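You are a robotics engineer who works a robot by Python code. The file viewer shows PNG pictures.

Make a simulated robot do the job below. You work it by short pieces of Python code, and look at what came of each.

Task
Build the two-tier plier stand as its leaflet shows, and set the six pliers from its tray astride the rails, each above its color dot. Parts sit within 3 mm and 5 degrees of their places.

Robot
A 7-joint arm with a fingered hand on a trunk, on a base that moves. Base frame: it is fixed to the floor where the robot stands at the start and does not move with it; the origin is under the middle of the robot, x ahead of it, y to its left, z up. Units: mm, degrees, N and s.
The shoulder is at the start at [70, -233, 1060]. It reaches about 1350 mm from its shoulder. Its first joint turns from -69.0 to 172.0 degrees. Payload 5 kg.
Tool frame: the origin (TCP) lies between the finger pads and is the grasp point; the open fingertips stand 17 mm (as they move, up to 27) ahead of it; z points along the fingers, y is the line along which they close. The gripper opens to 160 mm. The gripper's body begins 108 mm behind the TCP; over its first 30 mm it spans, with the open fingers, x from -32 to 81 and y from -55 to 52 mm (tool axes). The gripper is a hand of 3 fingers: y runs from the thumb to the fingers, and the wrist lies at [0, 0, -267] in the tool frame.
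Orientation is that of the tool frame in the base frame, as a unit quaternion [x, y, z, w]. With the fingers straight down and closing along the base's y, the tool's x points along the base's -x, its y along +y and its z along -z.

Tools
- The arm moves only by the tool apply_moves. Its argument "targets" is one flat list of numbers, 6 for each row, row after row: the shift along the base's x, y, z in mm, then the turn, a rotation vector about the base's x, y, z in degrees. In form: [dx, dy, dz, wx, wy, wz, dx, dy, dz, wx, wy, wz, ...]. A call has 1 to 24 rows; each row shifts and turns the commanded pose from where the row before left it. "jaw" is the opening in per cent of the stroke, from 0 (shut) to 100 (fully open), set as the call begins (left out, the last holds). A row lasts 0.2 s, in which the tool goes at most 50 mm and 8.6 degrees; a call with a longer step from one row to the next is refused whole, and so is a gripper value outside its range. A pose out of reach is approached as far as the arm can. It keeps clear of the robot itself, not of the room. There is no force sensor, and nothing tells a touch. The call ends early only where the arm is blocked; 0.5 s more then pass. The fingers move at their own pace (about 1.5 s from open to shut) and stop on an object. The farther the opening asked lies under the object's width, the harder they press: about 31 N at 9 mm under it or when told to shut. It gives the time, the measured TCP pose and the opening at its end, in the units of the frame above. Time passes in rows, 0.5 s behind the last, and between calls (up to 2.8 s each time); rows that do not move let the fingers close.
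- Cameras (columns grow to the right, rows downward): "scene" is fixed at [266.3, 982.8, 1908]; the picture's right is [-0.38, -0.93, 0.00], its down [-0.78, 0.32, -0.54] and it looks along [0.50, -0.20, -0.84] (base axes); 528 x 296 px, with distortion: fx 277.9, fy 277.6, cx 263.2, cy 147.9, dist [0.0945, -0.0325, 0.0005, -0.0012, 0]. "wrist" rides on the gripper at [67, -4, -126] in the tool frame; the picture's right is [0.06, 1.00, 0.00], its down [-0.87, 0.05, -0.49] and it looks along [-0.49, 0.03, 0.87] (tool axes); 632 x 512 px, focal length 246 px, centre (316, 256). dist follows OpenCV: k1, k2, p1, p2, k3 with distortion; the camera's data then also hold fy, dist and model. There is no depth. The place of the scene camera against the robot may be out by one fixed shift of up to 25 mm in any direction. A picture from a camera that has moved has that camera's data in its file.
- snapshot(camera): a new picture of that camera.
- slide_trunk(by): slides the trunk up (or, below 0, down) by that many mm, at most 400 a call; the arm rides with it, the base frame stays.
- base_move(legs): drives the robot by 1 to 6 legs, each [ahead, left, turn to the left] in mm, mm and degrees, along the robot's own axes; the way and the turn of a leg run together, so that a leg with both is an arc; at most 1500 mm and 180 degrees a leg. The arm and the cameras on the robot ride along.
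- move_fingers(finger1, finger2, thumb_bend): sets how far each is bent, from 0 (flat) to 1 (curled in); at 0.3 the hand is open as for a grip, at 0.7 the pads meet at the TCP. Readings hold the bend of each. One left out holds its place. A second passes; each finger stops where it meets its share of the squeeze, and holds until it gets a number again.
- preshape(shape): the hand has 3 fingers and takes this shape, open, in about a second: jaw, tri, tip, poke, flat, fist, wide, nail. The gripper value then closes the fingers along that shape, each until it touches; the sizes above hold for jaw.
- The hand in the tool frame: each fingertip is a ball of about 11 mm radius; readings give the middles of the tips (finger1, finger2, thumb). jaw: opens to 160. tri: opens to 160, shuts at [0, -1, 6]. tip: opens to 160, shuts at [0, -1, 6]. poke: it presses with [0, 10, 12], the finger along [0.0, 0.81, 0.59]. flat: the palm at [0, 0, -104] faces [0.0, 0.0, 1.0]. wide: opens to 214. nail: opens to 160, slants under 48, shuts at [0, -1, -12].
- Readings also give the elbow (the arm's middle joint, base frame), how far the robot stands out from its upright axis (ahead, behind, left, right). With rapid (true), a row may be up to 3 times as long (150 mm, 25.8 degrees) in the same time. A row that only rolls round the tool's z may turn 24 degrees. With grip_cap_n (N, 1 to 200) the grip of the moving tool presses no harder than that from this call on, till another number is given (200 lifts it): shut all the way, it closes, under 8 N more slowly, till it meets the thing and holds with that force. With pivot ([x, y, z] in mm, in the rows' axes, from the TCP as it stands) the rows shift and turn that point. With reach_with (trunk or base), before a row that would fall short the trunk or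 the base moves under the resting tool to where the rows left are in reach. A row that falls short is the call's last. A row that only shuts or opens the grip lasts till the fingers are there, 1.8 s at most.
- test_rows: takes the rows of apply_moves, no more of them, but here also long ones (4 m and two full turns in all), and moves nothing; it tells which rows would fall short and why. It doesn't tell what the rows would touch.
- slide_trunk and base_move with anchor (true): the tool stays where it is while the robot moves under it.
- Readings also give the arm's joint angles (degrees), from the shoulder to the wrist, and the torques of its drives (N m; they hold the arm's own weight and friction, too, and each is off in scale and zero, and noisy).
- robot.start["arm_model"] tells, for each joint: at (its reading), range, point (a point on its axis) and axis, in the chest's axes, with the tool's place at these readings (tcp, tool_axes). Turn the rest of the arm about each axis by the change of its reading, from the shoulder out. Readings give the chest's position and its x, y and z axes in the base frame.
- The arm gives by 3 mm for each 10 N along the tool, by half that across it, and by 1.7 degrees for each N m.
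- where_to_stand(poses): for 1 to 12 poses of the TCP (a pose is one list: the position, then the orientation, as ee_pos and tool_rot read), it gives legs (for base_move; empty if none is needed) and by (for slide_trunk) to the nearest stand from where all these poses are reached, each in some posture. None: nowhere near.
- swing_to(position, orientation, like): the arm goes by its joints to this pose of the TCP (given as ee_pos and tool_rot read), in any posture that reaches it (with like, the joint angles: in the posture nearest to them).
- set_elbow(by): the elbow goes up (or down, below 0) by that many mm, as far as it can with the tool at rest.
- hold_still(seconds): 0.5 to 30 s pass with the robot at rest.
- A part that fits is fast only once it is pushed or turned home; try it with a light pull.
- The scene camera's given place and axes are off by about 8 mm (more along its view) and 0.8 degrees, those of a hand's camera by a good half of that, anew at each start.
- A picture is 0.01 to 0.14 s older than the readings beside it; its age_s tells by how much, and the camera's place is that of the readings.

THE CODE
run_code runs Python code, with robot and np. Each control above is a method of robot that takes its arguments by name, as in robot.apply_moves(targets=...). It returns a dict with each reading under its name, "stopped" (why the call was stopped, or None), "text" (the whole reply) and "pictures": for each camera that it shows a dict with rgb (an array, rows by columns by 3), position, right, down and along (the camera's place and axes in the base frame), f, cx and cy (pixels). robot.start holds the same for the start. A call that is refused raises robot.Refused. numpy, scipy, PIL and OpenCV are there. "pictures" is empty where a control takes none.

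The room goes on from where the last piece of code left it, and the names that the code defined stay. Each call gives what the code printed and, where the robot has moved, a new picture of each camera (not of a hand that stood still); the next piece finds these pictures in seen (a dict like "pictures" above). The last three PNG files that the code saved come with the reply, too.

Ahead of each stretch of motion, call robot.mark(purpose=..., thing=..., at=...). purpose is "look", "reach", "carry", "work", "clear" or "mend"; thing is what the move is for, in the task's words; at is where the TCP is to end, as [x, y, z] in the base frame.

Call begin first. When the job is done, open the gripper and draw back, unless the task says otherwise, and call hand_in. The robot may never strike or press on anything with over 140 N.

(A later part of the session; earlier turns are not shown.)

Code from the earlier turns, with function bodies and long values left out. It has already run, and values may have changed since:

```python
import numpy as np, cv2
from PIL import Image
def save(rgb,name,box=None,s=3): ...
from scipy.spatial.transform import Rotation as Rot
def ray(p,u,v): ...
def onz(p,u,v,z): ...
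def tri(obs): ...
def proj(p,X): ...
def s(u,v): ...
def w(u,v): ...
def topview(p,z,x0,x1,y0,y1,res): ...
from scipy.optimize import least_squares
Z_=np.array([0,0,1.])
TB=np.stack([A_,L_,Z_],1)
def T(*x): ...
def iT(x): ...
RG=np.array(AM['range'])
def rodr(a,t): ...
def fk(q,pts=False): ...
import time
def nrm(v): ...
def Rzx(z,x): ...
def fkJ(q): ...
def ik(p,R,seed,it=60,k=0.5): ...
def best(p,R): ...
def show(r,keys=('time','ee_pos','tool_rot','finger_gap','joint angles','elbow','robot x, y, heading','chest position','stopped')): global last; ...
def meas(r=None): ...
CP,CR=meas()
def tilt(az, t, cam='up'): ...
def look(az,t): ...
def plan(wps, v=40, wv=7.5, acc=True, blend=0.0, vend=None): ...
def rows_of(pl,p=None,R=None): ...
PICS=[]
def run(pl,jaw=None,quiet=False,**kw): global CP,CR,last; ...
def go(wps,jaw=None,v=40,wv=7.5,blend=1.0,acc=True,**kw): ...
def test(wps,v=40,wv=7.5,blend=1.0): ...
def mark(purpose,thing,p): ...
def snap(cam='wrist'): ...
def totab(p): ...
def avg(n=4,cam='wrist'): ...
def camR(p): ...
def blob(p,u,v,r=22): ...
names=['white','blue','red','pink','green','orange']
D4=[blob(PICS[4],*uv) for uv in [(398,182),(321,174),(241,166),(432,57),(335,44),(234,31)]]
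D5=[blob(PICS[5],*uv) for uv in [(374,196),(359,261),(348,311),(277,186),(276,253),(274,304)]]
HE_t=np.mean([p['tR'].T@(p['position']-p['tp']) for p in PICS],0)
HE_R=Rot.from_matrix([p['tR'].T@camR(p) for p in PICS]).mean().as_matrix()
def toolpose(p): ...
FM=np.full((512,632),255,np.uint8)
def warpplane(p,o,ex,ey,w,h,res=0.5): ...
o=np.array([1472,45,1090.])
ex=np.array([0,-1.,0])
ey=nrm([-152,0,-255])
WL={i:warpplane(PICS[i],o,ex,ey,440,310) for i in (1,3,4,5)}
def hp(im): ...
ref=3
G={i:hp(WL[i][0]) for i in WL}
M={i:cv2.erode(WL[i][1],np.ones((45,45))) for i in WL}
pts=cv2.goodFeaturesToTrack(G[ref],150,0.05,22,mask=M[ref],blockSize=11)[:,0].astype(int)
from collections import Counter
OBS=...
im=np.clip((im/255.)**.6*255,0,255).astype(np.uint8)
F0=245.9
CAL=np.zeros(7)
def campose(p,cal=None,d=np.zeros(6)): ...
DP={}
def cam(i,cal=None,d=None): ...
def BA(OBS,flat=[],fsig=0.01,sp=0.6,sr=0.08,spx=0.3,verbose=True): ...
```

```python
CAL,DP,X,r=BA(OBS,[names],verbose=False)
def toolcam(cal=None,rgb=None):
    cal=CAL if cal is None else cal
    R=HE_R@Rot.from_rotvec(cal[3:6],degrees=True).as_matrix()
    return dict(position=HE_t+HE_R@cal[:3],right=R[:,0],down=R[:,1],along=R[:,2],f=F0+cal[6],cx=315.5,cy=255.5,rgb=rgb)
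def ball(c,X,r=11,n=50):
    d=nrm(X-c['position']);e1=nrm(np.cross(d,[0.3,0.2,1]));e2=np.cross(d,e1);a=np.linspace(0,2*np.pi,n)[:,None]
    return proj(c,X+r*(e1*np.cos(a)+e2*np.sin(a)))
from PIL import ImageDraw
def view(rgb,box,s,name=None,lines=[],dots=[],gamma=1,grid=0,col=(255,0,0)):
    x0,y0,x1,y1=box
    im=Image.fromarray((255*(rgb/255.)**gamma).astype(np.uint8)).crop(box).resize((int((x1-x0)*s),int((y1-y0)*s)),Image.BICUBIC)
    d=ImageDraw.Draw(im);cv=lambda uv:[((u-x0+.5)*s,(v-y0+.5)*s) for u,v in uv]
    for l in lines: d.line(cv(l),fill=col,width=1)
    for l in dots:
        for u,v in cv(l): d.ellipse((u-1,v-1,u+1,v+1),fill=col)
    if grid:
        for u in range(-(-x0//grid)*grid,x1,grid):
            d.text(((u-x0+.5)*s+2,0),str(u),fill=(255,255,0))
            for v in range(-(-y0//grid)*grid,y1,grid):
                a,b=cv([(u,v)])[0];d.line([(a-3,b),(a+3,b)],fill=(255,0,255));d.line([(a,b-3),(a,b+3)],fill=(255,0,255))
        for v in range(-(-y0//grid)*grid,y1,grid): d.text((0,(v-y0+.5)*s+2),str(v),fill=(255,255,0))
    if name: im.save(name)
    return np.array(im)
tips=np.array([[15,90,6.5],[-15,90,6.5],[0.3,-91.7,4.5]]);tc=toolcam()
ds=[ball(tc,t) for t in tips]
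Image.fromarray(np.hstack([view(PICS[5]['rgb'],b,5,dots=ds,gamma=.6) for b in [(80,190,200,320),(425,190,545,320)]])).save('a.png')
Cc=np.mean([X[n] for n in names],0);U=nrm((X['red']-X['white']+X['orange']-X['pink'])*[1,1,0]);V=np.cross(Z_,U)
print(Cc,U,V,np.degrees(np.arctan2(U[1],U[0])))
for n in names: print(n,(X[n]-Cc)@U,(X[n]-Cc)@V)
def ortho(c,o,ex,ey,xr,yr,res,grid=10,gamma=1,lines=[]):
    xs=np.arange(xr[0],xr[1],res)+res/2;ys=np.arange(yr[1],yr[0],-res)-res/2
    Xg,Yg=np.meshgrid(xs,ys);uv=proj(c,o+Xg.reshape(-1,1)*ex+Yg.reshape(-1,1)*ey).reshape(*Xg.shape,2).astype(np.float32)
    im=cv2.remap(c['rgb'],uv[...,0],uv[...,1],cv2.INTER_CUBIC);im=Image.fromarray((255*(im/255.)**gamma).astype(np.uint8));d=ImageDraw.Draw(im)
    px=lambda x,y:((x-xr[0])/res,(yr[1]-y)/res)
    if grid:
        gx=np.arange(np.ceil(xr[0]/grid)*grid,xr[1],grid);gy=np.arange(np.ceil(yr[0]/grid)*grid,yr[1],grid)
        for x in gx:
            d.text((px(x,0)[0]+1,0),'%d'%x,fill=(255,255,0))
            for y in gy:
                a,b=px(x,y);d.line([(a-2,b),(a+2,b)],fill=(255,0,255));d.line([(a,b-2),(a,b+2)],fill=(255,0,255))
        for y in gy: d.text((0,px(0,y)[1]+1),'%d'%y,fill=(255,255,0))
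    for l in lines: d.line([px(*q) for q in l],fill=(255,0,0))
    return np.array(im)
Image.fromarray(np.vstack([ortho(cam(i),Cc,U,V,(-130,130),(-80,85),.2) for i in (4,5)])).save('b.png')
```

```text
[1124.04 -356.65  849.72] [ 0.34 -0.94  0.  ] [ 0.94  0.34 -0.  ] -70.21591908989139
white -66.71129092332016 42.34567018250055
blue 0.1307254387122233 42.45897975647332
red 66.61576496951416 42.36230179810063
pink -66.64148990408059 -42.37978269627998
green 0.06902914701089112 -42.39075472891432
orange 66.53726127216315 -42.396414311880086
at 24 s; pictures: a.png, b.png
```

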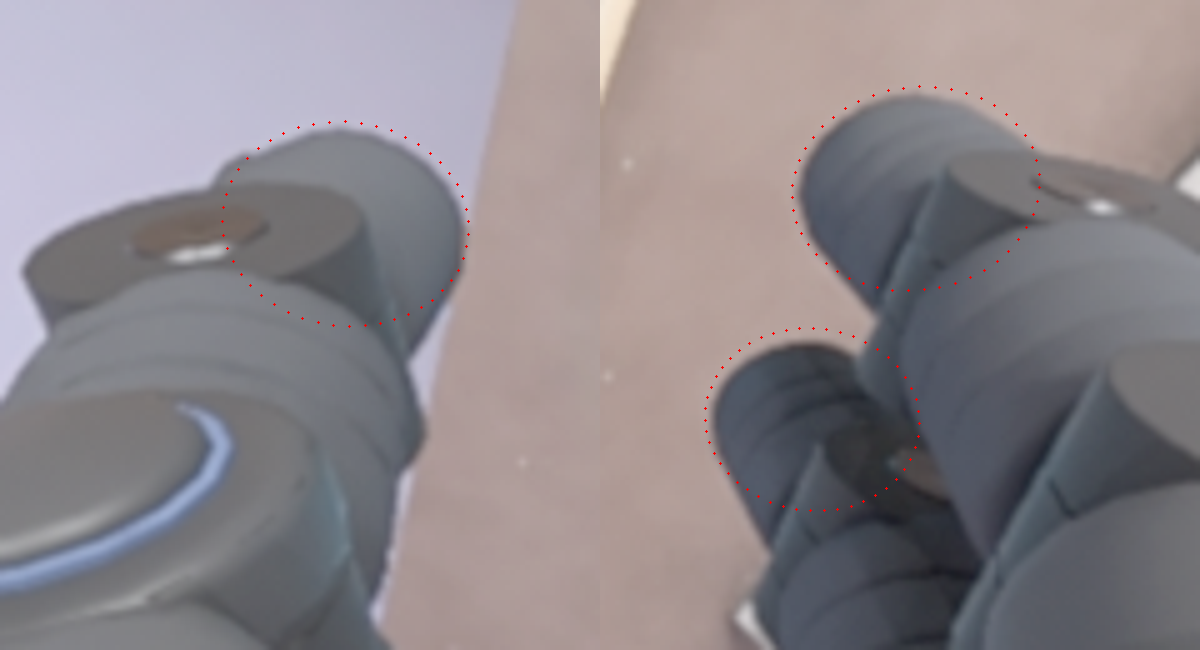

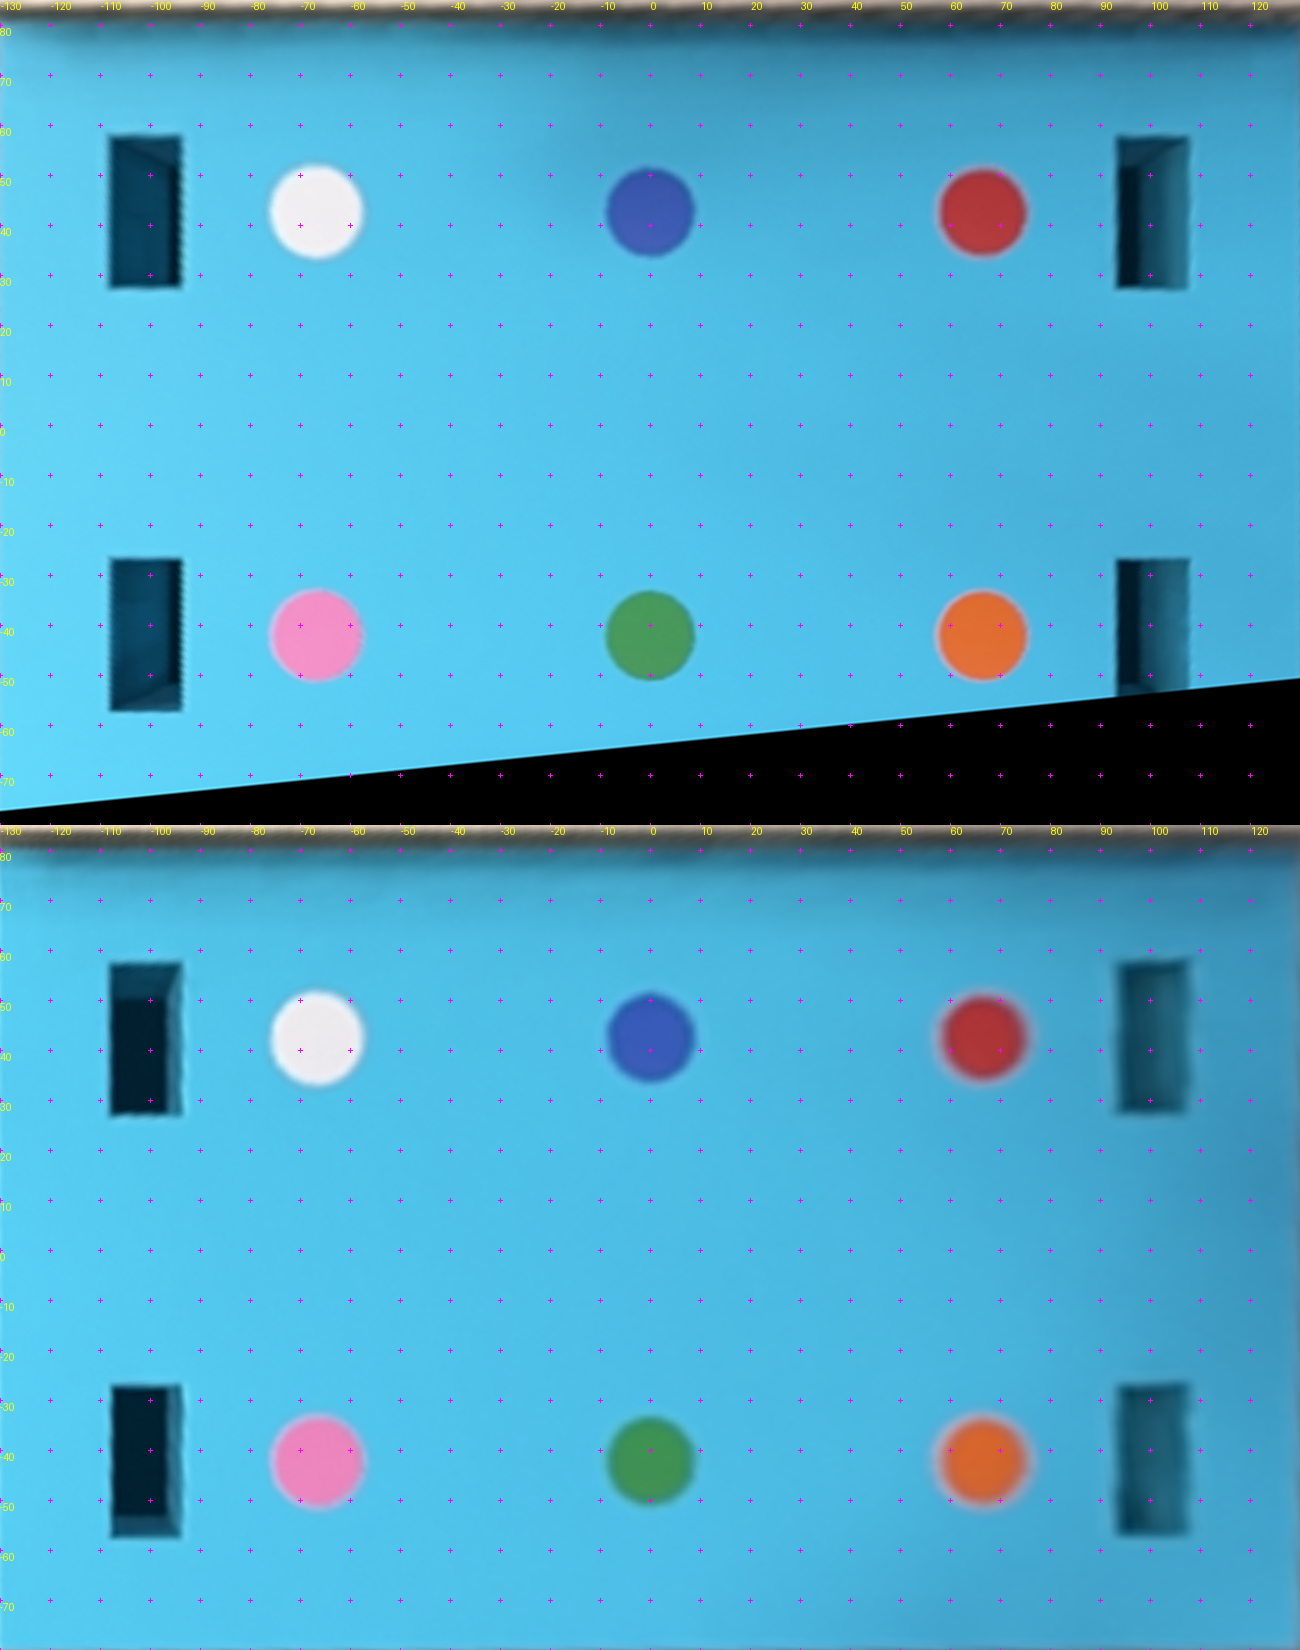

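```python
EA,EL=np.array([1.,0,0]),np.array([0,1.,0])
O=np.zeros(3)
Image.fromarray(ortho(cam(0),np.array([0,0,848.]),-EL,EA,(-550,-260),(1200,1470),.22)).save('a.png')
def chest():
    Rc=TB.T@np.array(last['chest axes']).T;return iT(last['chest position']),Rc
def ikT(p,R,seed=None,k=0.5):
    o,Rc=chest();q,e=ik((np.array(p)-o)@Rc,Rc.T@R,last['joint angles'] if seed is None else seed,60,k)
    ps=fkJ(q)[3]@Rc.T+o
    return q,e,ps
def Pl(u,v,z=0): return Cc*[1,1,0]+U*u+V*v+Z_*(849.5+z)
def rep(n,p,R,seed=None):
    q,e,ps=ikT(p,R,seed);print(n,q.round(),round(e,1),'marg',int(np.minimum(q-RG[:,0],RG[:,1]-q).min()),'elbow',ps[3].round(),'J5',ps[4].round());return q
azU=np.degrees(np.arctan2(U[1],U[0]))
for t in (0,15,30,45):
    print('t',t)
    q=rep(' pick camtop',[1270,400,845],look(90,t),[100,26,-120,100,-50,0,0])
    rep('  place R',Pl(100,42,100),tilt(azU,90-t),q);rep('  place L',Pl(-100,-42,65),tilt(azU,90-t),q)
    q=rep(' pick camunder',[1270,400,845],tilt(90,t),[100,26,-120,100,-50,0,150])
    rep('  place R',Pl(100,42,100),look(azU,90-t),q);rep('  place L',Pl(-100,-42,65),look(azU,90-t),q)
```

```text
t 0
 pick camtop [  86.   27. -116.   93.  -63.   -5.  -11.] 0.0 marg 21 elbow [1184.   32. 1401.] J5 [1278.  398. 1205.]
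  place R [  85.   50. -147.   89.  -84.  -57.   -1.] 248.0 marg 0 elbow [1091. -190. 1387.] J5 [1235.  -38. 1016.]
  place L [  84.   16. -147.  121.  -84.  -16.   34.] 447.6 marg 0 elbow [1188.  125. 1364.] J5 [ 981.  336. 1058.]
 pick camunder [  81.   28. -108.   92.  -68.   -8.  166.] 0.0 marg 5 elbow [1177.   17. 1365.] J5 [1283.  397. 1205.]
  place R [  84.   53. -147.   88.  -84.  -62.  172.] 196.2 marg 0 elbow [1073. -214. 1381.] J5 [1221.  -77. 1006.]
  place L [  85.   12. -147.  133.  -84.  -34.  172.] 562.2 marg 0 elbow [1188.  163. 1370.] J5 [ 894.  334. 1113.]
t 15
 pick camtop [  78.   38. -104.   96.  -55.   -7.  -21.] 0.0 marg 28 elbow [1146.  -72. 1343.] J5 [1281.  303. 1192.]
  place R [  93.   65. -147.   97.  -84.  -66.  -27.] 76.7 marg 0 elbow [ 998. -298. 1431.] J5 [1188. -139. 1085.]
  place L [  91.   32. -147.  124.  -84.  -33.   25.] 362.4 marg 0 elbow [1172.  -27. 1427.] J5 [1047.  233. 1114.]
 pick camunder [ 71.  39. -94.  96. -62. -10. 156.] 0.0 marg 16 elbow [1132.  -81. 1301.] J5 [1286.  300. 1190.]
  place R [  93.   65. -147.   97.  -84.  -66.  153.] 76.7 marg 0 elbow [ 998. -298. 1431.] J5 [1188. -139. 1085.]
  place L [  91.   42. -147.  123.  -84.  -49.  172.] 311.7 marg 0 elbow [1135. -123. 1431.] J5 [1068.  156. 1117.]
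t 30
 pick camtop [ 69.  45. -96.  98. -44.  -3. -31.] 0.0 marg 39 elbow [1100. -144. 1300.] J5 [1274.  218. 1156.]
  place R [  68.   83. -102.  102.  -79.  -68.  -65.] 0.0 marg 5 elbow [ 848. -389. 1405.] J5 [1157. -214. 1169.]
  place L [  96.   55. -147.  124.  -84.  -51.    2.] 217.4 marg 0 elbow [1066. -229. 1457.] J5 [1083.   68. 1152.]
 pick camunder [ 62.  46. -85.  97. -51.  -5. 146.] 0.0 marg 26 elbow [1081. -148. 1257.] J5 [1277.  216. 1155.]
  place R [  67.   83. -101.  102.  -79.  -68.  115.] 0.0 marg 5 elbow [ 847. -389. 1404.] J5 [1157. -215. 1169.]
  place L [  96.   59. -147.  123.  -84.  -54.  172.] 181.3 marg 0 elbow [1044. -255. 1452.] J5 [1080.   40. 1147.]
t 45
 pick camtop [ 63.  50. -94.  97. -31.   7. -38.] 0.0 marg 47 elbow [1062. -186. 1273.] J5 [1260.  151. 1105.]
  place R [ 63.  89. -92. 102. -68. -51. -82.] 0.0 marg 15 elbow [ 798. -408. 1430.] J5 [1146. -265. 1231.]
  place L [ 102.   76. -147.  124.  -84.  -56.  -32.] 35.7 marg 0 elbow [ 908. -362. 1450.] J5 [1052.  -69. 1177.]
 pick camunder [ 55.  50. -82.  96. -37.   5. 139.] 0.0 marg 33 elbow [1041. -190. 1235.] J5 [1264.  149. 1104.]
  place R [ 54.  89. -83. 102. -68. -51.  98.] 0.0 marg 15 elbow [ 798. -408. 1429.] J5 [1146. -265. 1231.]
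  place L [ 102.   76. -147.  124.  -84.  -56.  148.] 35.7 marg 0 elbow [ 908. -362. 1450.] J5 [1052.  -69. 1177.]
at 24 s; pictures: a.png
```

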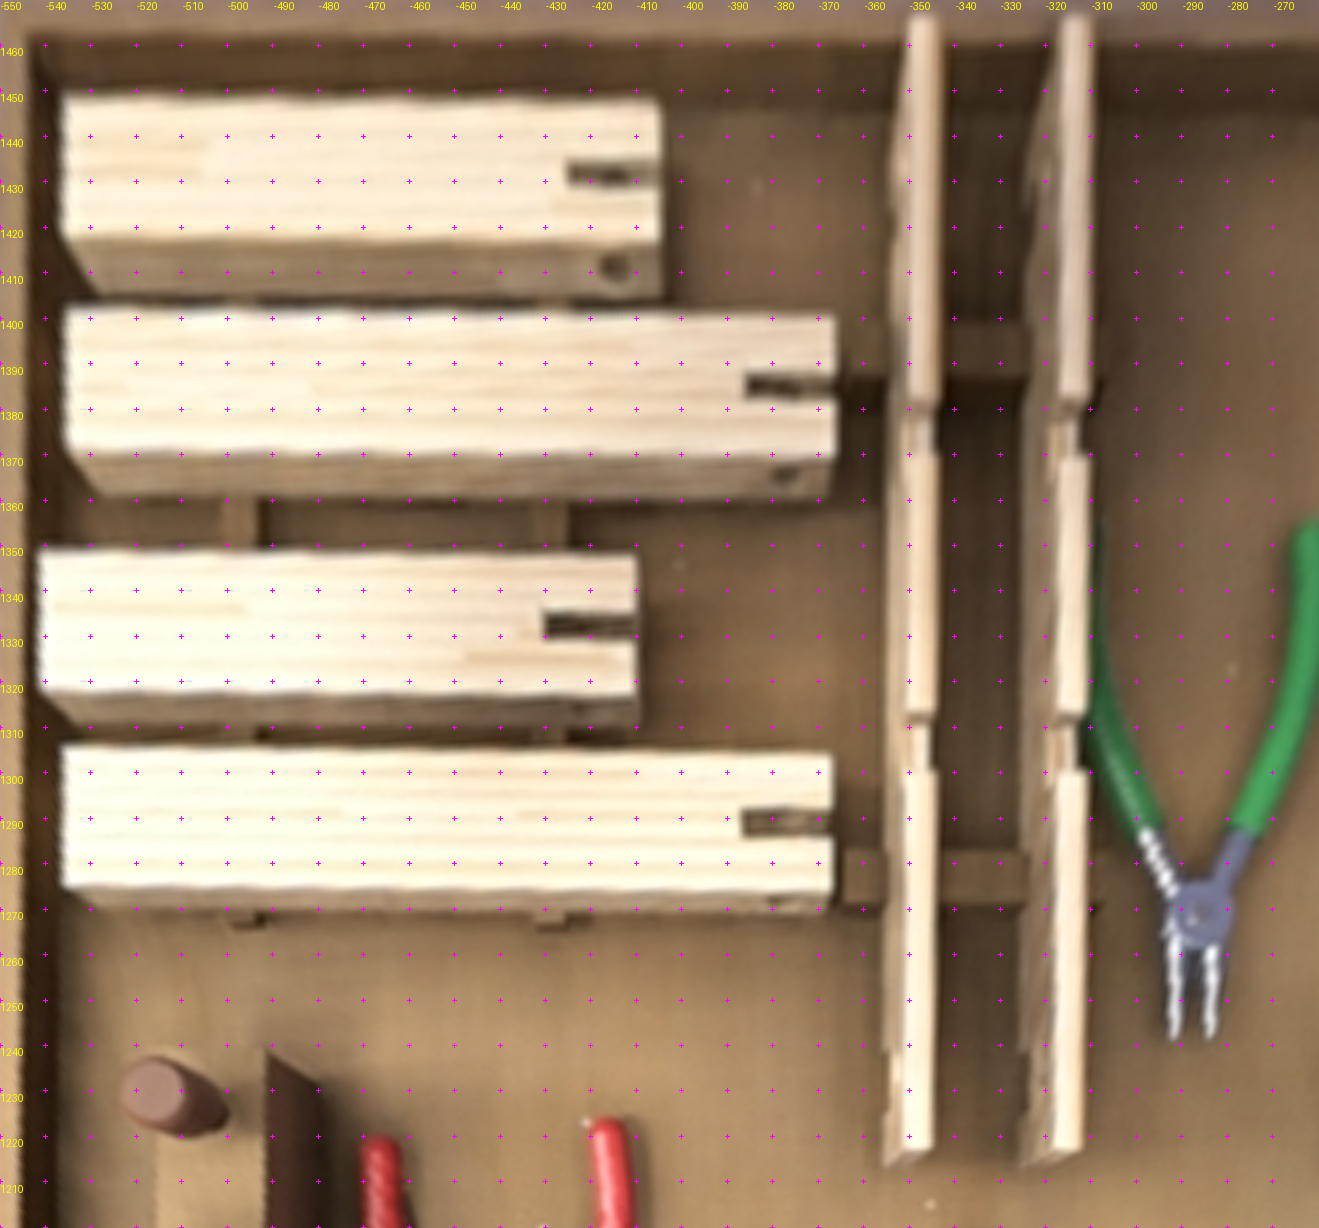

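```python
SD=[[20,0,0,70,0,-50,0],[20,10,0,70,0,50,0],[30,20,-40,80,-30,-50,0],[30,20,40,80,30,-50,0],[60,40,-80,90,-50,0,0]]
def allsol(n,p,R):
    out=[]
    for sd in SD:
      for j7 in (-100,100):
        s2=list(sd);s2[6]=j7
        q,e,ps=ikT(p,R,s2)
        if e<2 and not any(np.abs(q-o[0]).max()<15 for o in out): out.append((q,ps))
    for q,ps in out: print(n,q.round(),'marg',int(np.minimum(q-RG[:,0],RG[:,1]-q).min()),'elbow',ps[3].round(),'J5',ps[4].round())
    if not out: print(n,'none')
for t in (0,20,35):
    print('t',t)
    allsol(' pick camtop',[1290,396,845],look(90,t))
    allsol('  place R',Pl(100,42,115),tilt(azU,90-t));allsol('  place L',Pl(-100,42,115),tilt(azU,90-t));allsol('  place Lf',Pl(-100,-42,75),tilt(azU,90-t))
print(chest())
```

```text
t 0
 pick camtop [  19.   -7.   -1.   94.  -17. -114. -148.] marg 0 elbow [825. 252. 940.] J5 [1217.  350. 1073.]
 pick camtop [  85.   27. -113.   90.  -65.   -5.  -14.] marg 19 elbow [1182.   28. 1390.] J5 [1298.  394. 1205.]
  place R [  18.   79.  -60.   99.  -37. -107. -103.] marg 8 elbow [ 817. -387. 1324.] J5 [1098. -218. 1052.]
  place R [ -2.   9.  32.  97.  53. -13.  86.] marg 31 elbow [674.  32. 901.] J5 [1077.  -99.  943.]
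  place R [ 56. -10. 115.  99. -29.  -4.  38.] marg 13 elbow [1063.  294. 1132.] J5 [1080.  -95.  961.]
  place L [ -7.  -5.  21. 112.  62.  -5.  77.] marg 18 elbow [593. 156. 893.] J5 [1009.   92.  957.]
  place L [ 70. -20. 139. 113. -50.  -1.  37.] marg 3 elbow [1074.  407. 1243.] J5 [1008.   92.  964.]
  place Lf [-16.  -4.  22. 113.  61.  -5.  85.] marg 18 elbow [509. 132. 904.] J5 [929.  63. 917.]
  place Lf [ 61. -19. 138. 114. -50.  -1.  47.] marg 3 elbow [1038.  394. 1168.] J5 [930.  63. 923.]
t 20
 pick camtop [  20.  -21.   23.   97.  -19. -111. -165.] marg 2 elbow [794. 363. 968.] J5 [1205.  295. 1057.]
 pick camtop [  19.   -2.   -8.   95.   51. -115.  154.] marg 0 elbow [838. 205. 935.] J5 [1213.  353. 1071.]
 pick camtop [ 66.  41. -87.  94. -60.  -9. -30.] marg 23 elbow [1112. -103. 1274.] J5 [1303.  266. 1180.]
 pick camtop [100. -23. 147.  94.  53.  -5.  34.] marg 0 elbow [1094.  444. 1520.] J5 [1297.  277. 1185.]
  place R [ -25.   73.    1.  105.  -46.  -92. -113.] marg 23 elbow [ 722. -401. 1286.] J5 [1088. -244. 1136.]
  place R [  3.   9.  36. 104.  56. -38.  74.] marg 27 elbow [718.  37. 905.] J5 [1097. -112. 1029.]
  place R [ 69.  -7. 116. 107. -11. -22.  24.] marg 15 elbow [1126.  286. 1234.] J5 [1114. -108. 1072.]
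  place L [ -18.   65.  -13.  122.  -24. -114. -132.] marg 1 elbow [ 713. -372. 1210.] J5 [1010.  -86. 1103.]
  place L [  0.  -8.  28. 120.  66. -27.  61.] marg 15 elbow [654. 199. 896.] J5 [1033.   81. 1050.]
  place L [ 83. -16. 142. 121. -35. -19.  27.] marg 5 elbow [1124.  386. 1357.] J5 [1041.   80. 1073.]
  place Lf [ -29.   72.  -14.  124.  -21. -111. -122.] marg 3 elbow [ 697. -399. 1270.] J5 [ 942. -111. 1074.]
  place Lf [-11.  -6.  27. 122.  64. -30.  71.] marg 17 elbow [549. 154. 898.] J5 [ 949.   51. 1002.]
  place Lf [ 73. -16. 141. 123. -37. -24.  38.] marg 6 elbow [1101.  376. 1264.] J5 [ 964.   53. 1023.]
t 35
 pick camtop [  19.  -13.   12.   94.   48. -115.  141.] marg 0 elbow [813. 300. 949.] J5 [1223.  310. 1061.]
 pick camtop [ 50.  45. -67.  93. -56.  -5. -43.] marg 27 elbow [1043. -153. 1192.] J5 [1296.  185. 1137.]
 pick camtop [ 65.  47. -91.  95. -43.   1. -36.] marg 41 elbow [1084. -157. 1278.] J5 [1288.  190. 1141.]
  place R [ -23.   55.   25.  105.  -57.  -86. -133.] marg 27 elbow [ 655. -344. 1150.] J5 [1075. -284. 1178.]
  place R [-21.  52.   8. 105.  57. -86. 128.] marg 26 elbow [ 650. -326. 1123.] J5 [1053. -205. 1061.]
  place R [-54. 114.   1. 105. -61. -49. -56.] marg 12 elbow [ 950. -325. 1554.] J5 [1155. -202. 1201.]
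  place R [ 19.   4.  50. 105.  59. -47.  49.] marg 25 elbow [847. 117. 934.] J5 [1138. -138. 1111.]
  place R [ 57.  87. -87. 103. -76. -63. -72.] marg 8 elbow [ 819. -401. 1414.] J5 [1151. -232. 1207.]
  place R [  74.   87. -105.  104.  -75.  -62.  -72.] marg 8 elbow [ 824. -399. 1422.] J5 [1151. -231. 1207.]
  place L [ -19.   39.   19.  124.  -46. -107. -147.] marg 7 elbow [ 611. -245. 1034.] J5 [1002. -116. 1141.]
  place L [ 15. -13.  41. 123.  69. -38.  40.] marg 9 elbow [770. 275. 928.] J5 [1070.   50. 1129.]
  place Lf [ -33.   43.   21.  126.  -49. -102. -134.] marg 13 elbow [ 536. -292. 1093.] J5 [ 934. -143. 1120.]
  place Lf [  1. -10.  39. 126.  67. -45.  51.] marg 12 elbow [652. 218. 898.] J5 [ 987.   22. 1073.]
(array([ 513.55,  340.27, 1454.6 ]), array([[ 0.97, -0.23,  0.  ],
       [ 0.23,  0.97, -0.01],
       [-0.  ,  0.01,  1.  ]]))
at 24 s; pictures: none, as the robot has not moved
```

```python
azV=azU+90
PS={'pk1':([1289,396,845],look(90,10)),'pk4':([1433,440,845],look(90,10)),
'bR':(Pl(100,42,115),tilt(azU,80)),'bL':(Pl(-100,42,115),tilt(azU,80)),'fR':(Pl(100,-42,75),tilt(azU,80)),'fL':(Pl(-100,-42,75),tilt(azU,80)),
'fLhi':(Pl(-100,-42,180),tilt(azU,80))}
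def evalstand(st,PS,seeds):
    ar,lr,hd,hz=st;Rb=rodr(Z_,np.radians(hd));o=np.array([ar,lr,hz]);out=[];qs=[]
    for n,(p,R) in PS.items():
        b=(-999,None)
        for sd in seeds:
            q,e=ik((np.array(p)-o)@Rb,Rb.T@R,sd,40)
            m=np.minimum(q-RG[:,0],RG[:,1]-q)[:6].min() if e<2 else -e/3
            if m>b[0]: b=(m,q)
        out.append(int(b[0]));qs.append(b[1])
    return out,qs
res=[];t0=time.time()
for ar in (450,580):
  for lr in (450,600,750):
    for hd in (-40,-15,10):
      for hz in (1300,1455,1540):
        m,qs=evalstand((ar,lr,hd,hz),PS,[[40,40,-60,80,-40,-50,-40]])
        res.append((min(m),sum(m),(ar,lr,hd,hz),m,[int(q[2]) for q in qs]))
res.sort(reverse=True)
for r in res[:14]: print(r)
print(time.time()-t0)
```

```text
(19, 256, (580, 750, 10, 1540), [21, 19, 53, 37, 50, 39, 37], [-73, -82, -90, -102, -89, -97, -56])
(19, 185, (580, 600, 10, 1540), [20, 19, 43, 19, 45, 20, 19], [-81, -85, -97, -67, -96, -91, -115])
(17, 266, (580, 750, 10, 1455), [17, 17, 59, 37, 60, 38, 38], [-77, -88, -79, -65, -79, -56, -56])
(17, 180, (580, 600, 10, 1455), [17, 17, 42, 20, 44, 20, 20], [-88, -92, -72, -102, -68, -109, -114])
(16, 224, (450, 750, 10, 1540), [19, 16, 33, 41, 32, 42, 41], [-81, -83, -98, -104, -95, -103, -77])
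(15, 197, (450, 600, 10, 1540), [19, 15, 42, 26, 44, 27, 24], [-84, -81, -104, -97, -102, -109, -90])
(15, 124, (580, 600, -15, 1540), [19, 15, 16, 21, 15, 19, 19], [-97, -90, -130, -115, -131, -127, -119])
(14, 246, (450, 750, 10, 1455), [16, 14, 47, 40, 47, 41, 41], [-87, -91, -93, -94, -89, -85, -68])
(14, 173, (580, 600, 10, 1300), [14, 17, 43, 20, 41, 21, 17], [-102, -106, -76, -123, -70, -107, -100])
(13, 260, (450, 750, 10, 1300), [13, 14, 58, 40, 54, 42, 39], [-103, -109, -62, -83, -63, -72, -78])
(13, 120, (580, 600, -15, 1455), [20, 16, 15, 19, 13, 19, 18], [-103, -99, -131, -105, -133, -121, -106])
(12, 151, (450, 600, -15, 1455), [17, 12, 24, 26, 21, 27, 24], [-100, -7, -122, -108, -125, -119, -106])
(12, 147, (450, 750, -15, 1300), [18, 16, 29, 23, 29, 12, 20], [-111, -121, -117, -123, -117, -134, -126])
(10, 147, (450, 600, -15, 1540), [16, 10, 24, 29, 22, 20, 26], [-92, -5, -122, -117, -124, -126, -117])
3.8393747806549072
at 24 s; pictures: none, as the robot has not moved
```

```python
PS2=dict(PS);PS2.pop('fLhi')
PS2.update({'rail':(Pl(0,42,145),look(azU,0)),'railF':(Pl(0,-42,105),look(azU,0)),'div':(Pl(33,42,165),look(azU,0)),
'pinR':(Pl(100,20,135),tilt(azV,80)),'pinL':(Pl(-100,-65,95),tilt(azV,80)),'pinRf':(Pl(100,-65,95),tilt(azV,80)),
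'pinpk':([1100,510,880],look(0,0)),'divpk':([1050,160,860],look(0,0)),'plpk':([1080,330,838],look(0,0)),'plbl':([1370,170,838],look(160,0)),
'plR':(Pl(66,42,170),tilt(azU,60)),'plL':(Pl(-66,-42,130),tilt(azU,60))})
print(list(PS2))
sds=[[40,40,-60,80,-40,-50,-40],[85,60,-110,90,-60,0,0],[20,20,0,80,0,-50,0]]
res=[]
for ar in (480,580,640):
  for lr in (350,500,570,640):
    for hd in (0,13,30):
      for hz in (1455,1540):
        m,qs=evalstand((ar,lr,hd,hz),PS2,sds)
        res.append((min(m),sum(m),(ar,lr,hd,hz),m))
res.sort(reverse=True)
for r in res[:16]: print(r)
```

```text
['pk1', 'pk4', 'bR', 'bL', 'fR', 'fL', 'rail', 'railF', 'div', 'pinR', 'pinL', 'pinRf', 'pinpk', 'divpk', 'plpk', 'plbl', 'plR', 'plL']
(19, 514, (580, 500, 13, 1540), [29, 28, 29, 22, 29, 21, 42, 41, 39, 24, 24, 28, 19, 19, 21, 27, 43, 29])
(18, 554, (480, 500, 30, 1540), [33, 30, 43, 24, 44, 21, 39, 40, 39, 23, 21, 18, 20, 23, 26, 30, 44, 36])
(17, 407, (580, 350, 13, 1540), [28, 27, 23, 17, 22, 17, 21, 39, 18, 24, 25, 24, 19, 17, 19, 25, 24, 18])
(16, 463, (480, 350, 30, 1540), [31, 29, 28, 17, 26, 16, 35, 35, 35, 23, 26, 23, 19, 21, 22, 28, 30, 19])
(15, 515, (640, 570, 13, 1540), [31, 29, 38, 22, 39, 20, 41, 41, 42, 24, 19, 15, 17, 17, 17, 28, 44, 31])
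(15, 486, (580, 500, 30, 1540), [35, 32, 36, 20, 40, 17, 35, 38, 35, 16, 15, 15, 18, 15, 17, 32, 41, 29])
(14, 488, (580, 570, 13, 1455), [25, 25, 39, 25, 41, 23, 37, 38, 34, 24, 20, 23, 15, 14, 14, 22, 41, 28])
(14, 480, (480, 500, 13, 1540), [29, 27, 37, 23, 37, 22, 17, 36, 14, 28, 24, 24, 20, 25, 22, 27, 41, 27])
(14, 479, (480, 500, 30, 1455), [27, 26, 41, 25, 44, 22, 33, 33, 33, 18, 19, 14, 16, 17, 18, 23, 41, 29])
(14, 474, (640, 500, 13, 1540), [29, 28, 28, 21, 27, 19, 38, 38, 39, 23, 20, 25, 18, 14, 17, 27, 38, 25])
(14, 444, (640, 570, 0, 1540), [28, 27, 28, 23, 29, 22, 16, 24, 14, 27, 24, 20, 19, 20, 20, 26, 46, 31])
(14, 434, (640, 500, 0, 1540), [27, 27, 25, 22, 25, 22, 16, 34, 14, 24, 25, 25, 19, 18, 19, 25, 40, 27])
(14, 429, (480, 500, 0, 1540), [27, 25, 26, 22, 27, 22, 15, 19, 14, 28, 25, 25, 20, 21, 21, 26, 41, 25])
(14, 397, (480, 350, 13, 1540), [28, 26, 25, 17, 24, 18, 16, 25, 14, 24, 26, 24, 20, 21, 20, 26, 25, 18])
(13, 452, (580, 570, 0, 1540), [28, 27, 29, 23, 30, 22, 15, 21, 13, 23, 25, 17, 19, 24, 21, 27, 52, 36])
(13, 430, (580, 500, 0, 1540), [27, 26, 26, 22, 26, 22, 15, 21, 13, 23, 25, 26, 19, 22, 20, 26, 45, 26])
at 24 s; pictures: none, as the robot has not moved
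```

```python
def sync():
    global CP,CR
    CP,CR=meas()
mark('reach','the first tall post',[1150,-110,1020])
r=robot.base_move(legs=[[95,180,0]]);show(r)
r=robot.slide_trunk(by=70);show(r);sync();print(chest())
wp=[([1170,80,1020],look(10,0)),([1230,270,960],look(90,0))]
test(wp+[([1289,396,845],look(90,10))])
```

```text
{'time': 25.9, 'ee_pos': [1003.6, 567.0, 947.5], 'tool_rot': [0.286, 0.958, -0.002, 0.001], 'finger_gap': 160.1, 'joint angles': [86.1, 98.7, -104.8, 107.3, -72.2, -5.4, 88.8], 'elbow': [755.9, 249.4, 1448.0], 'robot x, y, heading': [152.9, 768.3, 47.8], 'chest position': [160.0, 765.2, 1453.4], 'stopped': None}
 table pos [1148.07 -103.17  947.5 ] z [-0.002, -0.004, -1.0] x [-0.377, 0.926, -0.003]
{'time': 27.4, 'ee_pos': [1004.5, 564.3, 1015.6], 'tool_rot': [0.287, 0.958, -0.003, 0.0], 'finger_gap': 160.1, 'joint angles': [87.2, 98.7, -106.0, 107.2, -72.3, -5.5, 88.8], 'elbow': [751.1, 250.6, 1516.9], 'robot x, y, heading': [153.0, 767.9, 47.8], 'chest position': [160.0, 763.9, 1524.1], 'stopped': None}
 table pos [1147.27 -105.9  1015.6 ] z [-0.005, -0.004, -1.0] x [-0.375, 0.927, -0.002]
(array([ 565.48,  537.94, 1524.1 ]), array([[ 0.97, -0.23,  0.  ],
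       [ 0.23,  0.97, -0.01],
       [-0.  ,  0.01,  1.  ]]))
27 every row is in reach
fingertips at the last pose, as now bent (base frame): [[769.0, 996.0, 838.0], [752.0, 1020.0, 843.0], [911.0, 1111.0, 842.0]]
at 27 s; pictures: scene, wrist
```

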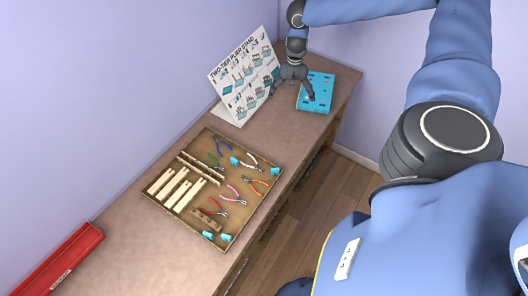

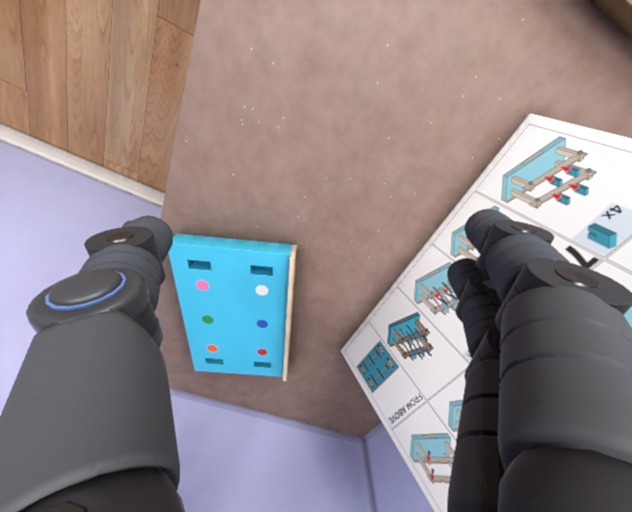

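```python
p=avg()
def dots(i,r=14,which=names):
    c=cam(i);out=[]
    for n in which:
        u,v=proj(c,X[n])[0]
        if 8<u<624 and 8<v<504:
            b=blob(PICS[i],u,v,r);out.append((i,n,*b));print(n,np.array(b)-[u,v],onz(c,*b,849.72)-X[n])
    return out
o6=dots(6,10)
wp=[([1190,80,1010],look(10,0)),([1270,290,950],look(90,0))]
mark('reach','the first tall post',[1289,396,845])
go(wp,v=45,wv=8.3)
p=avg();save(p['rgb'][::-1,::-1],'a.png',None,2)
```

```text
pic 6
white [0.29 1.41] [ 1.24 -2.24 -0.  ]
blue [0.33 1.19] [ 1.34 -2.21 -0.  ]
red [0.26 1.02] [ 1.28 -2.26 -0.01]
pink [0.68 1.36] [ 1.41 -1.98 -0.01]
green [0.64 1.14] [ 1.47 -1.97 -0.  ]
orange [0.64 0.95] [ 1.56 -1.86 -0.  ]
t 32.2 pos [1270.28  293.24  950.6 ] err [0.28 3.24 0.6 ] rot err [ 0.15  0.21 -0.04] gap 160.1 q [83.4, 60.5, -108.1, 110.3, -68.6, -11.3, -28.5] stopped None
pic 7
at 32 s; pictures: scene, wrist, a.png
```

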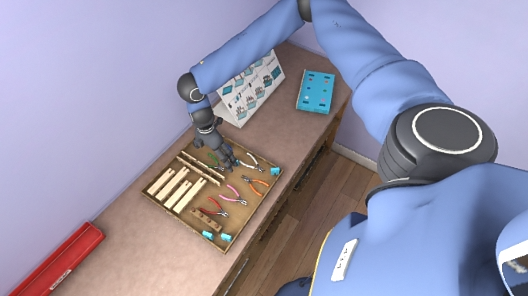

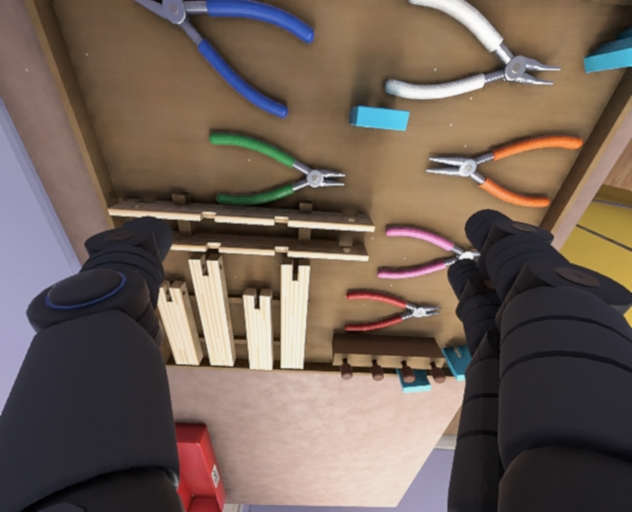

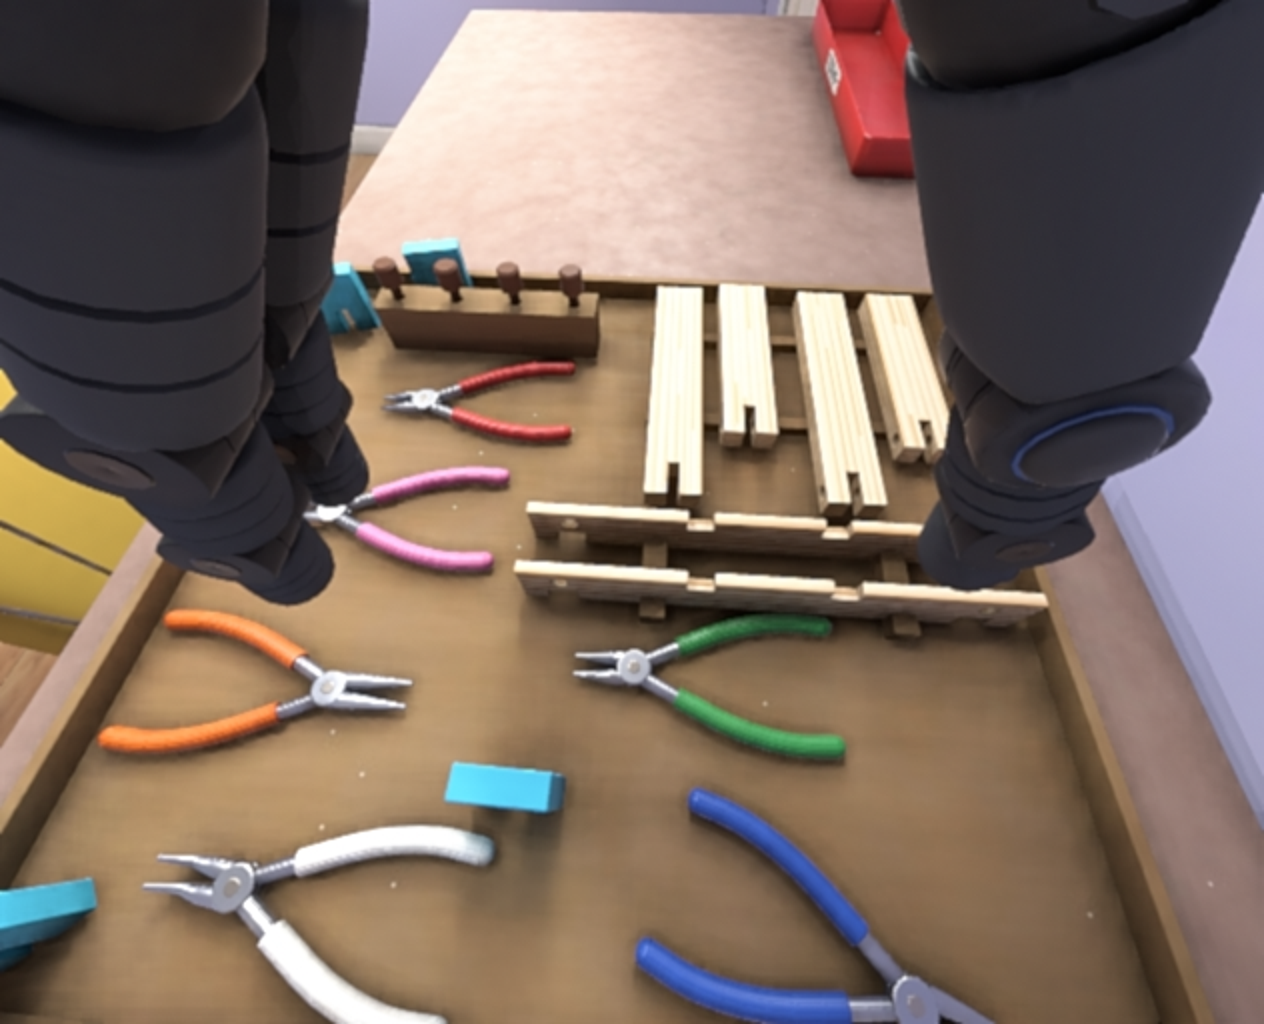

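```python
view(PICS[0]['rgb'],(220,145,450,350),6,'a.png',grid=10)
view(PICS[7]['rgb'],(100,180,385,380),5,'b.png',grid=10)
```

```text
at 32 s; pictures: a.png, b.png
```

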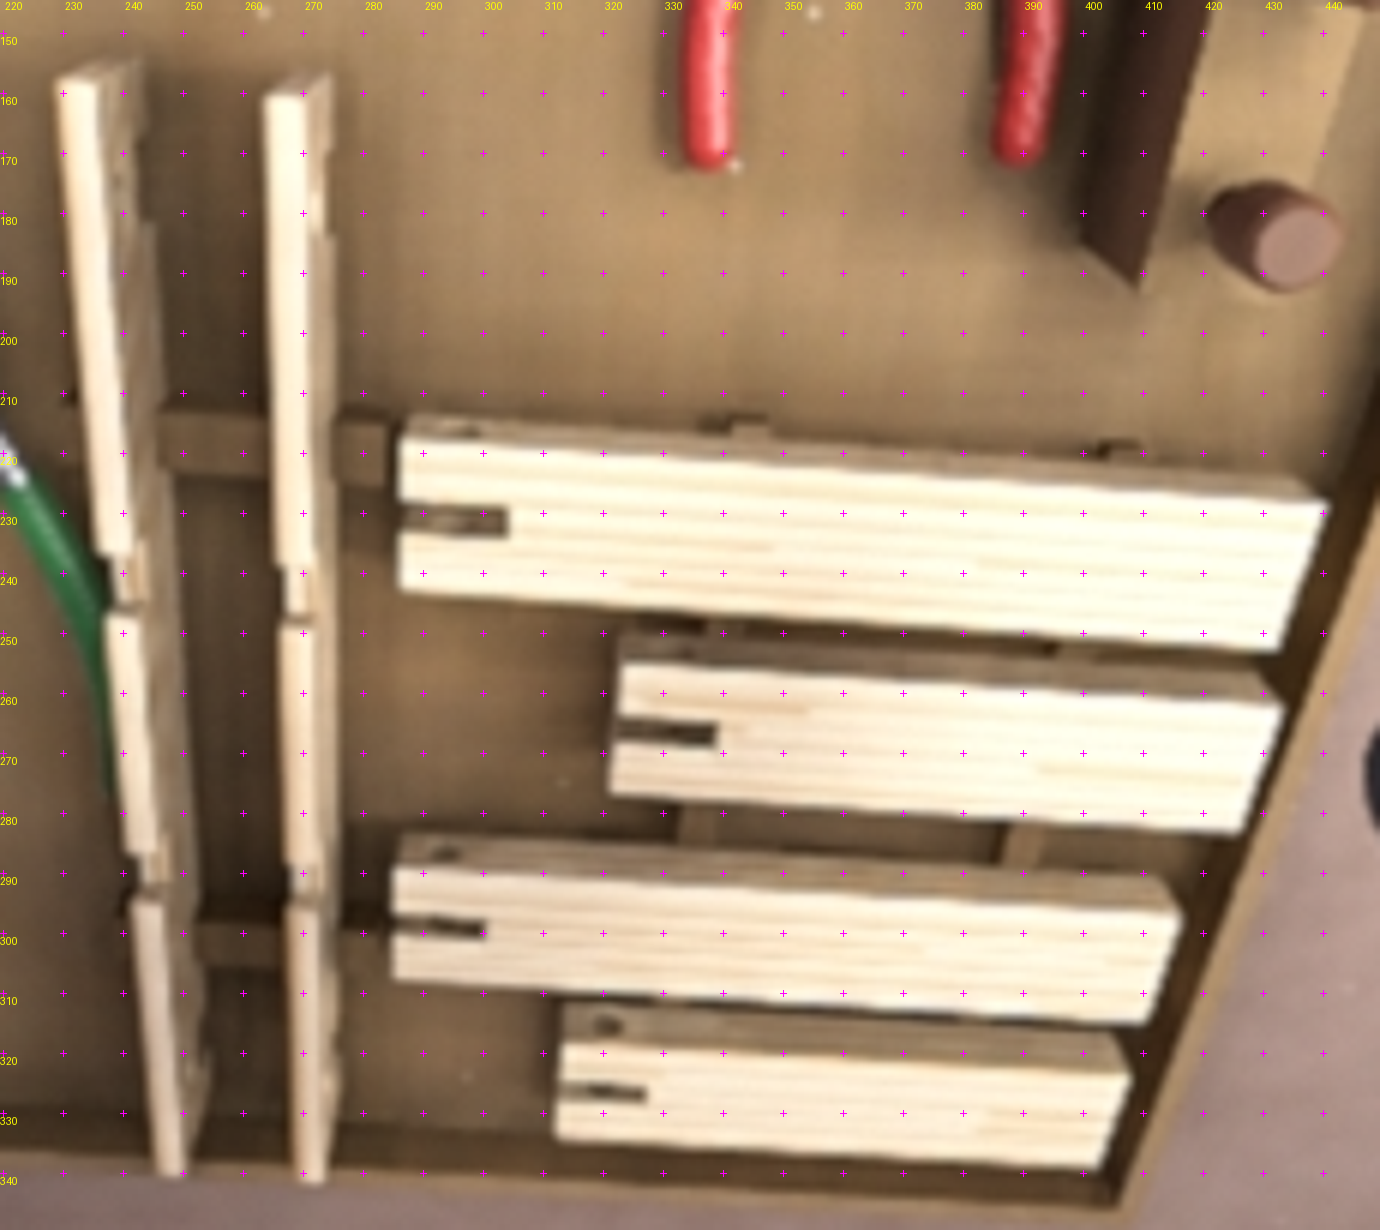

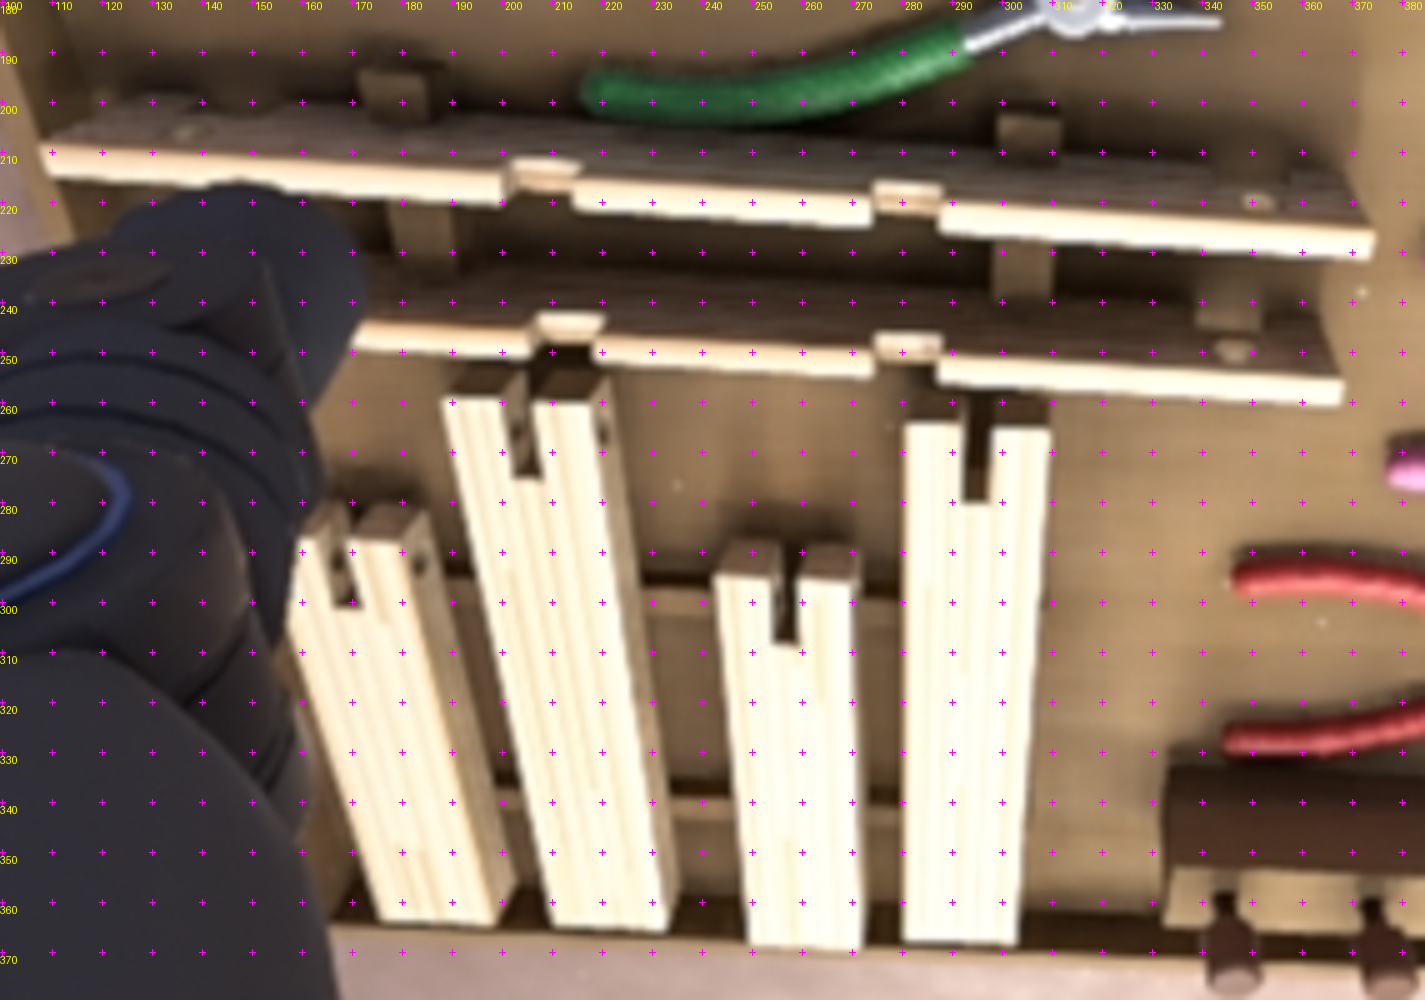

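```python
f0=lambda x,y:(220+x/6-.5,145+y/6-.5);f7=lambda x,y:(100+x/5-.5,180+y/5-.5)
pairs={'T1sf':((399,436),(1050,429)),'T1sb':((399,589),(905,423)),'T1ff':((1329,501),(1017,944)),'T1fb':((1280,652),(903,941)),
'S1sf':((621,662),(852,582)),'S1sb':((609,793),(714,574)),'S1ff':((1284,706),(863,950)),'S1fb':((1241,833),(748,946)),
'T2sf':((392,866),(590,403)),'T2sb':((392,979),(442,398)),'T2ff':((1181,914),(668,931)),'T2fb':((1145,1024),(552,928)),
'S2sf':((561,1042),(396,541)),'S2ff':((1131,1075),(497,925)),'S2fb':((1098,1169),(380,921)),
'R1fl':((96,82),(1370,259)),'R1fr':((56,79),(1375,232)),'R2fl':((304,96),(1341,406)),'R2fr':((264,94),(1344,381)),'R1br':((157,1176),(39,145)),'R1bl':((183,1177),(48,172)),
'sp1':((563,782),(890,426)),'sp2':((467,1076),(678,485)),'sp3':((264,12),(1362,292)),'sp4':((814,13),(1322,622))}
OB2=[]
for n,(a,b) in pairs.items(): OB2+=[(0,n,*f0(*a),.4),(7,n,*f7(*b),.4)]
OBS+=OB2+o6
CAL,DP,X,r=BA(OBS,[names,[n for n in pairs if n[0] in 'TS'],[n for n in pairs if n[0]=='R']],sp=.8,sr=.1)
for n in list(pairs)+names: print(n,X[n])
```

```text
cal [-2.08 -0.15 10.32 -0.22  0.19  0.08 -0.  ] sd [0.82 1.65 1.89 0.09 0.13 0.17 0.01] rms 2.734227855323731 cost 422.29190121759274
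0 [ 0.09  0.11 -0.34  0.02  0.02 -0.  ] 8.07
1 [ 0.56 -0.23  0.15 -0.2  -0.02  0.28] 0.06
3 [-0.23  0.47 -0.59  0.11  0.01 -0.1 ] 0.04
4 [ 0.06 -0.09 -0.27  0.06 -0.03 -0.02] 0.05
5 [ 0.22 -0.21  0.58 -0.01 -0.01 -0.03] 0.05
6 [-0.62  0.08  0.12 -0.02  0.04 -0.04] 0.05
7 [-0.09 -0.11  0.34 -0.05 -0.01  0.01] 0.29
T1sf [1272.47  367.39  850.54]
T1sb [1302.61  367.58  850.54]
T1ff [1273.72  534.78  850.55]
T1fb [1304.92  535.23  850.54]
S1sf [1315.1   410.14  850.55]
S1sb [1345.63  409.9   850.54]
S1ff [1316.34  539.55  850.55]
S1fb [1347.29  539.86  850.54]
T2sf [1367.03  366.43  850.54]
T2sb [1397.14  366.79  850.55]
T2ff [1368.65  533.51  850.55]
T2fb [1399.81  533.82  850.55]
S2sf [1414.    404.33  850.54]
S2ff [1414.78  534.18  850.55]
S2fb [1445.69  534.02  850.54]
R1fl [1215.3   321.98  858.5 ]
R1fr [1215.3   316.24  858.52]
R2fl [1215.34  353.61  858.51]
R2fr [1215.55  347.69  858.52]
R1br [1453.    313.67  858.52]
R1bl [1453.28  318.96  858.5 ]
sp1 [1313.96  398.02  805.15]
sp2 [1349.77  381.67  857.43]
sp3 [1207.09  342.35  828.95]
sp4 [1201.31  433.8   829.54]
white [1141.46 -279.6   851.84]
blue [1163.82 -341.88  851.84]
red [1185.84 -403.86  851.84]
pink [1062.45 -307.86  851.85]
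green [1084.68 -370.07  851.84]
orange [1106.82 -432.04  851.84]
at 32 s; pictures: none, as the robot has not moved
```

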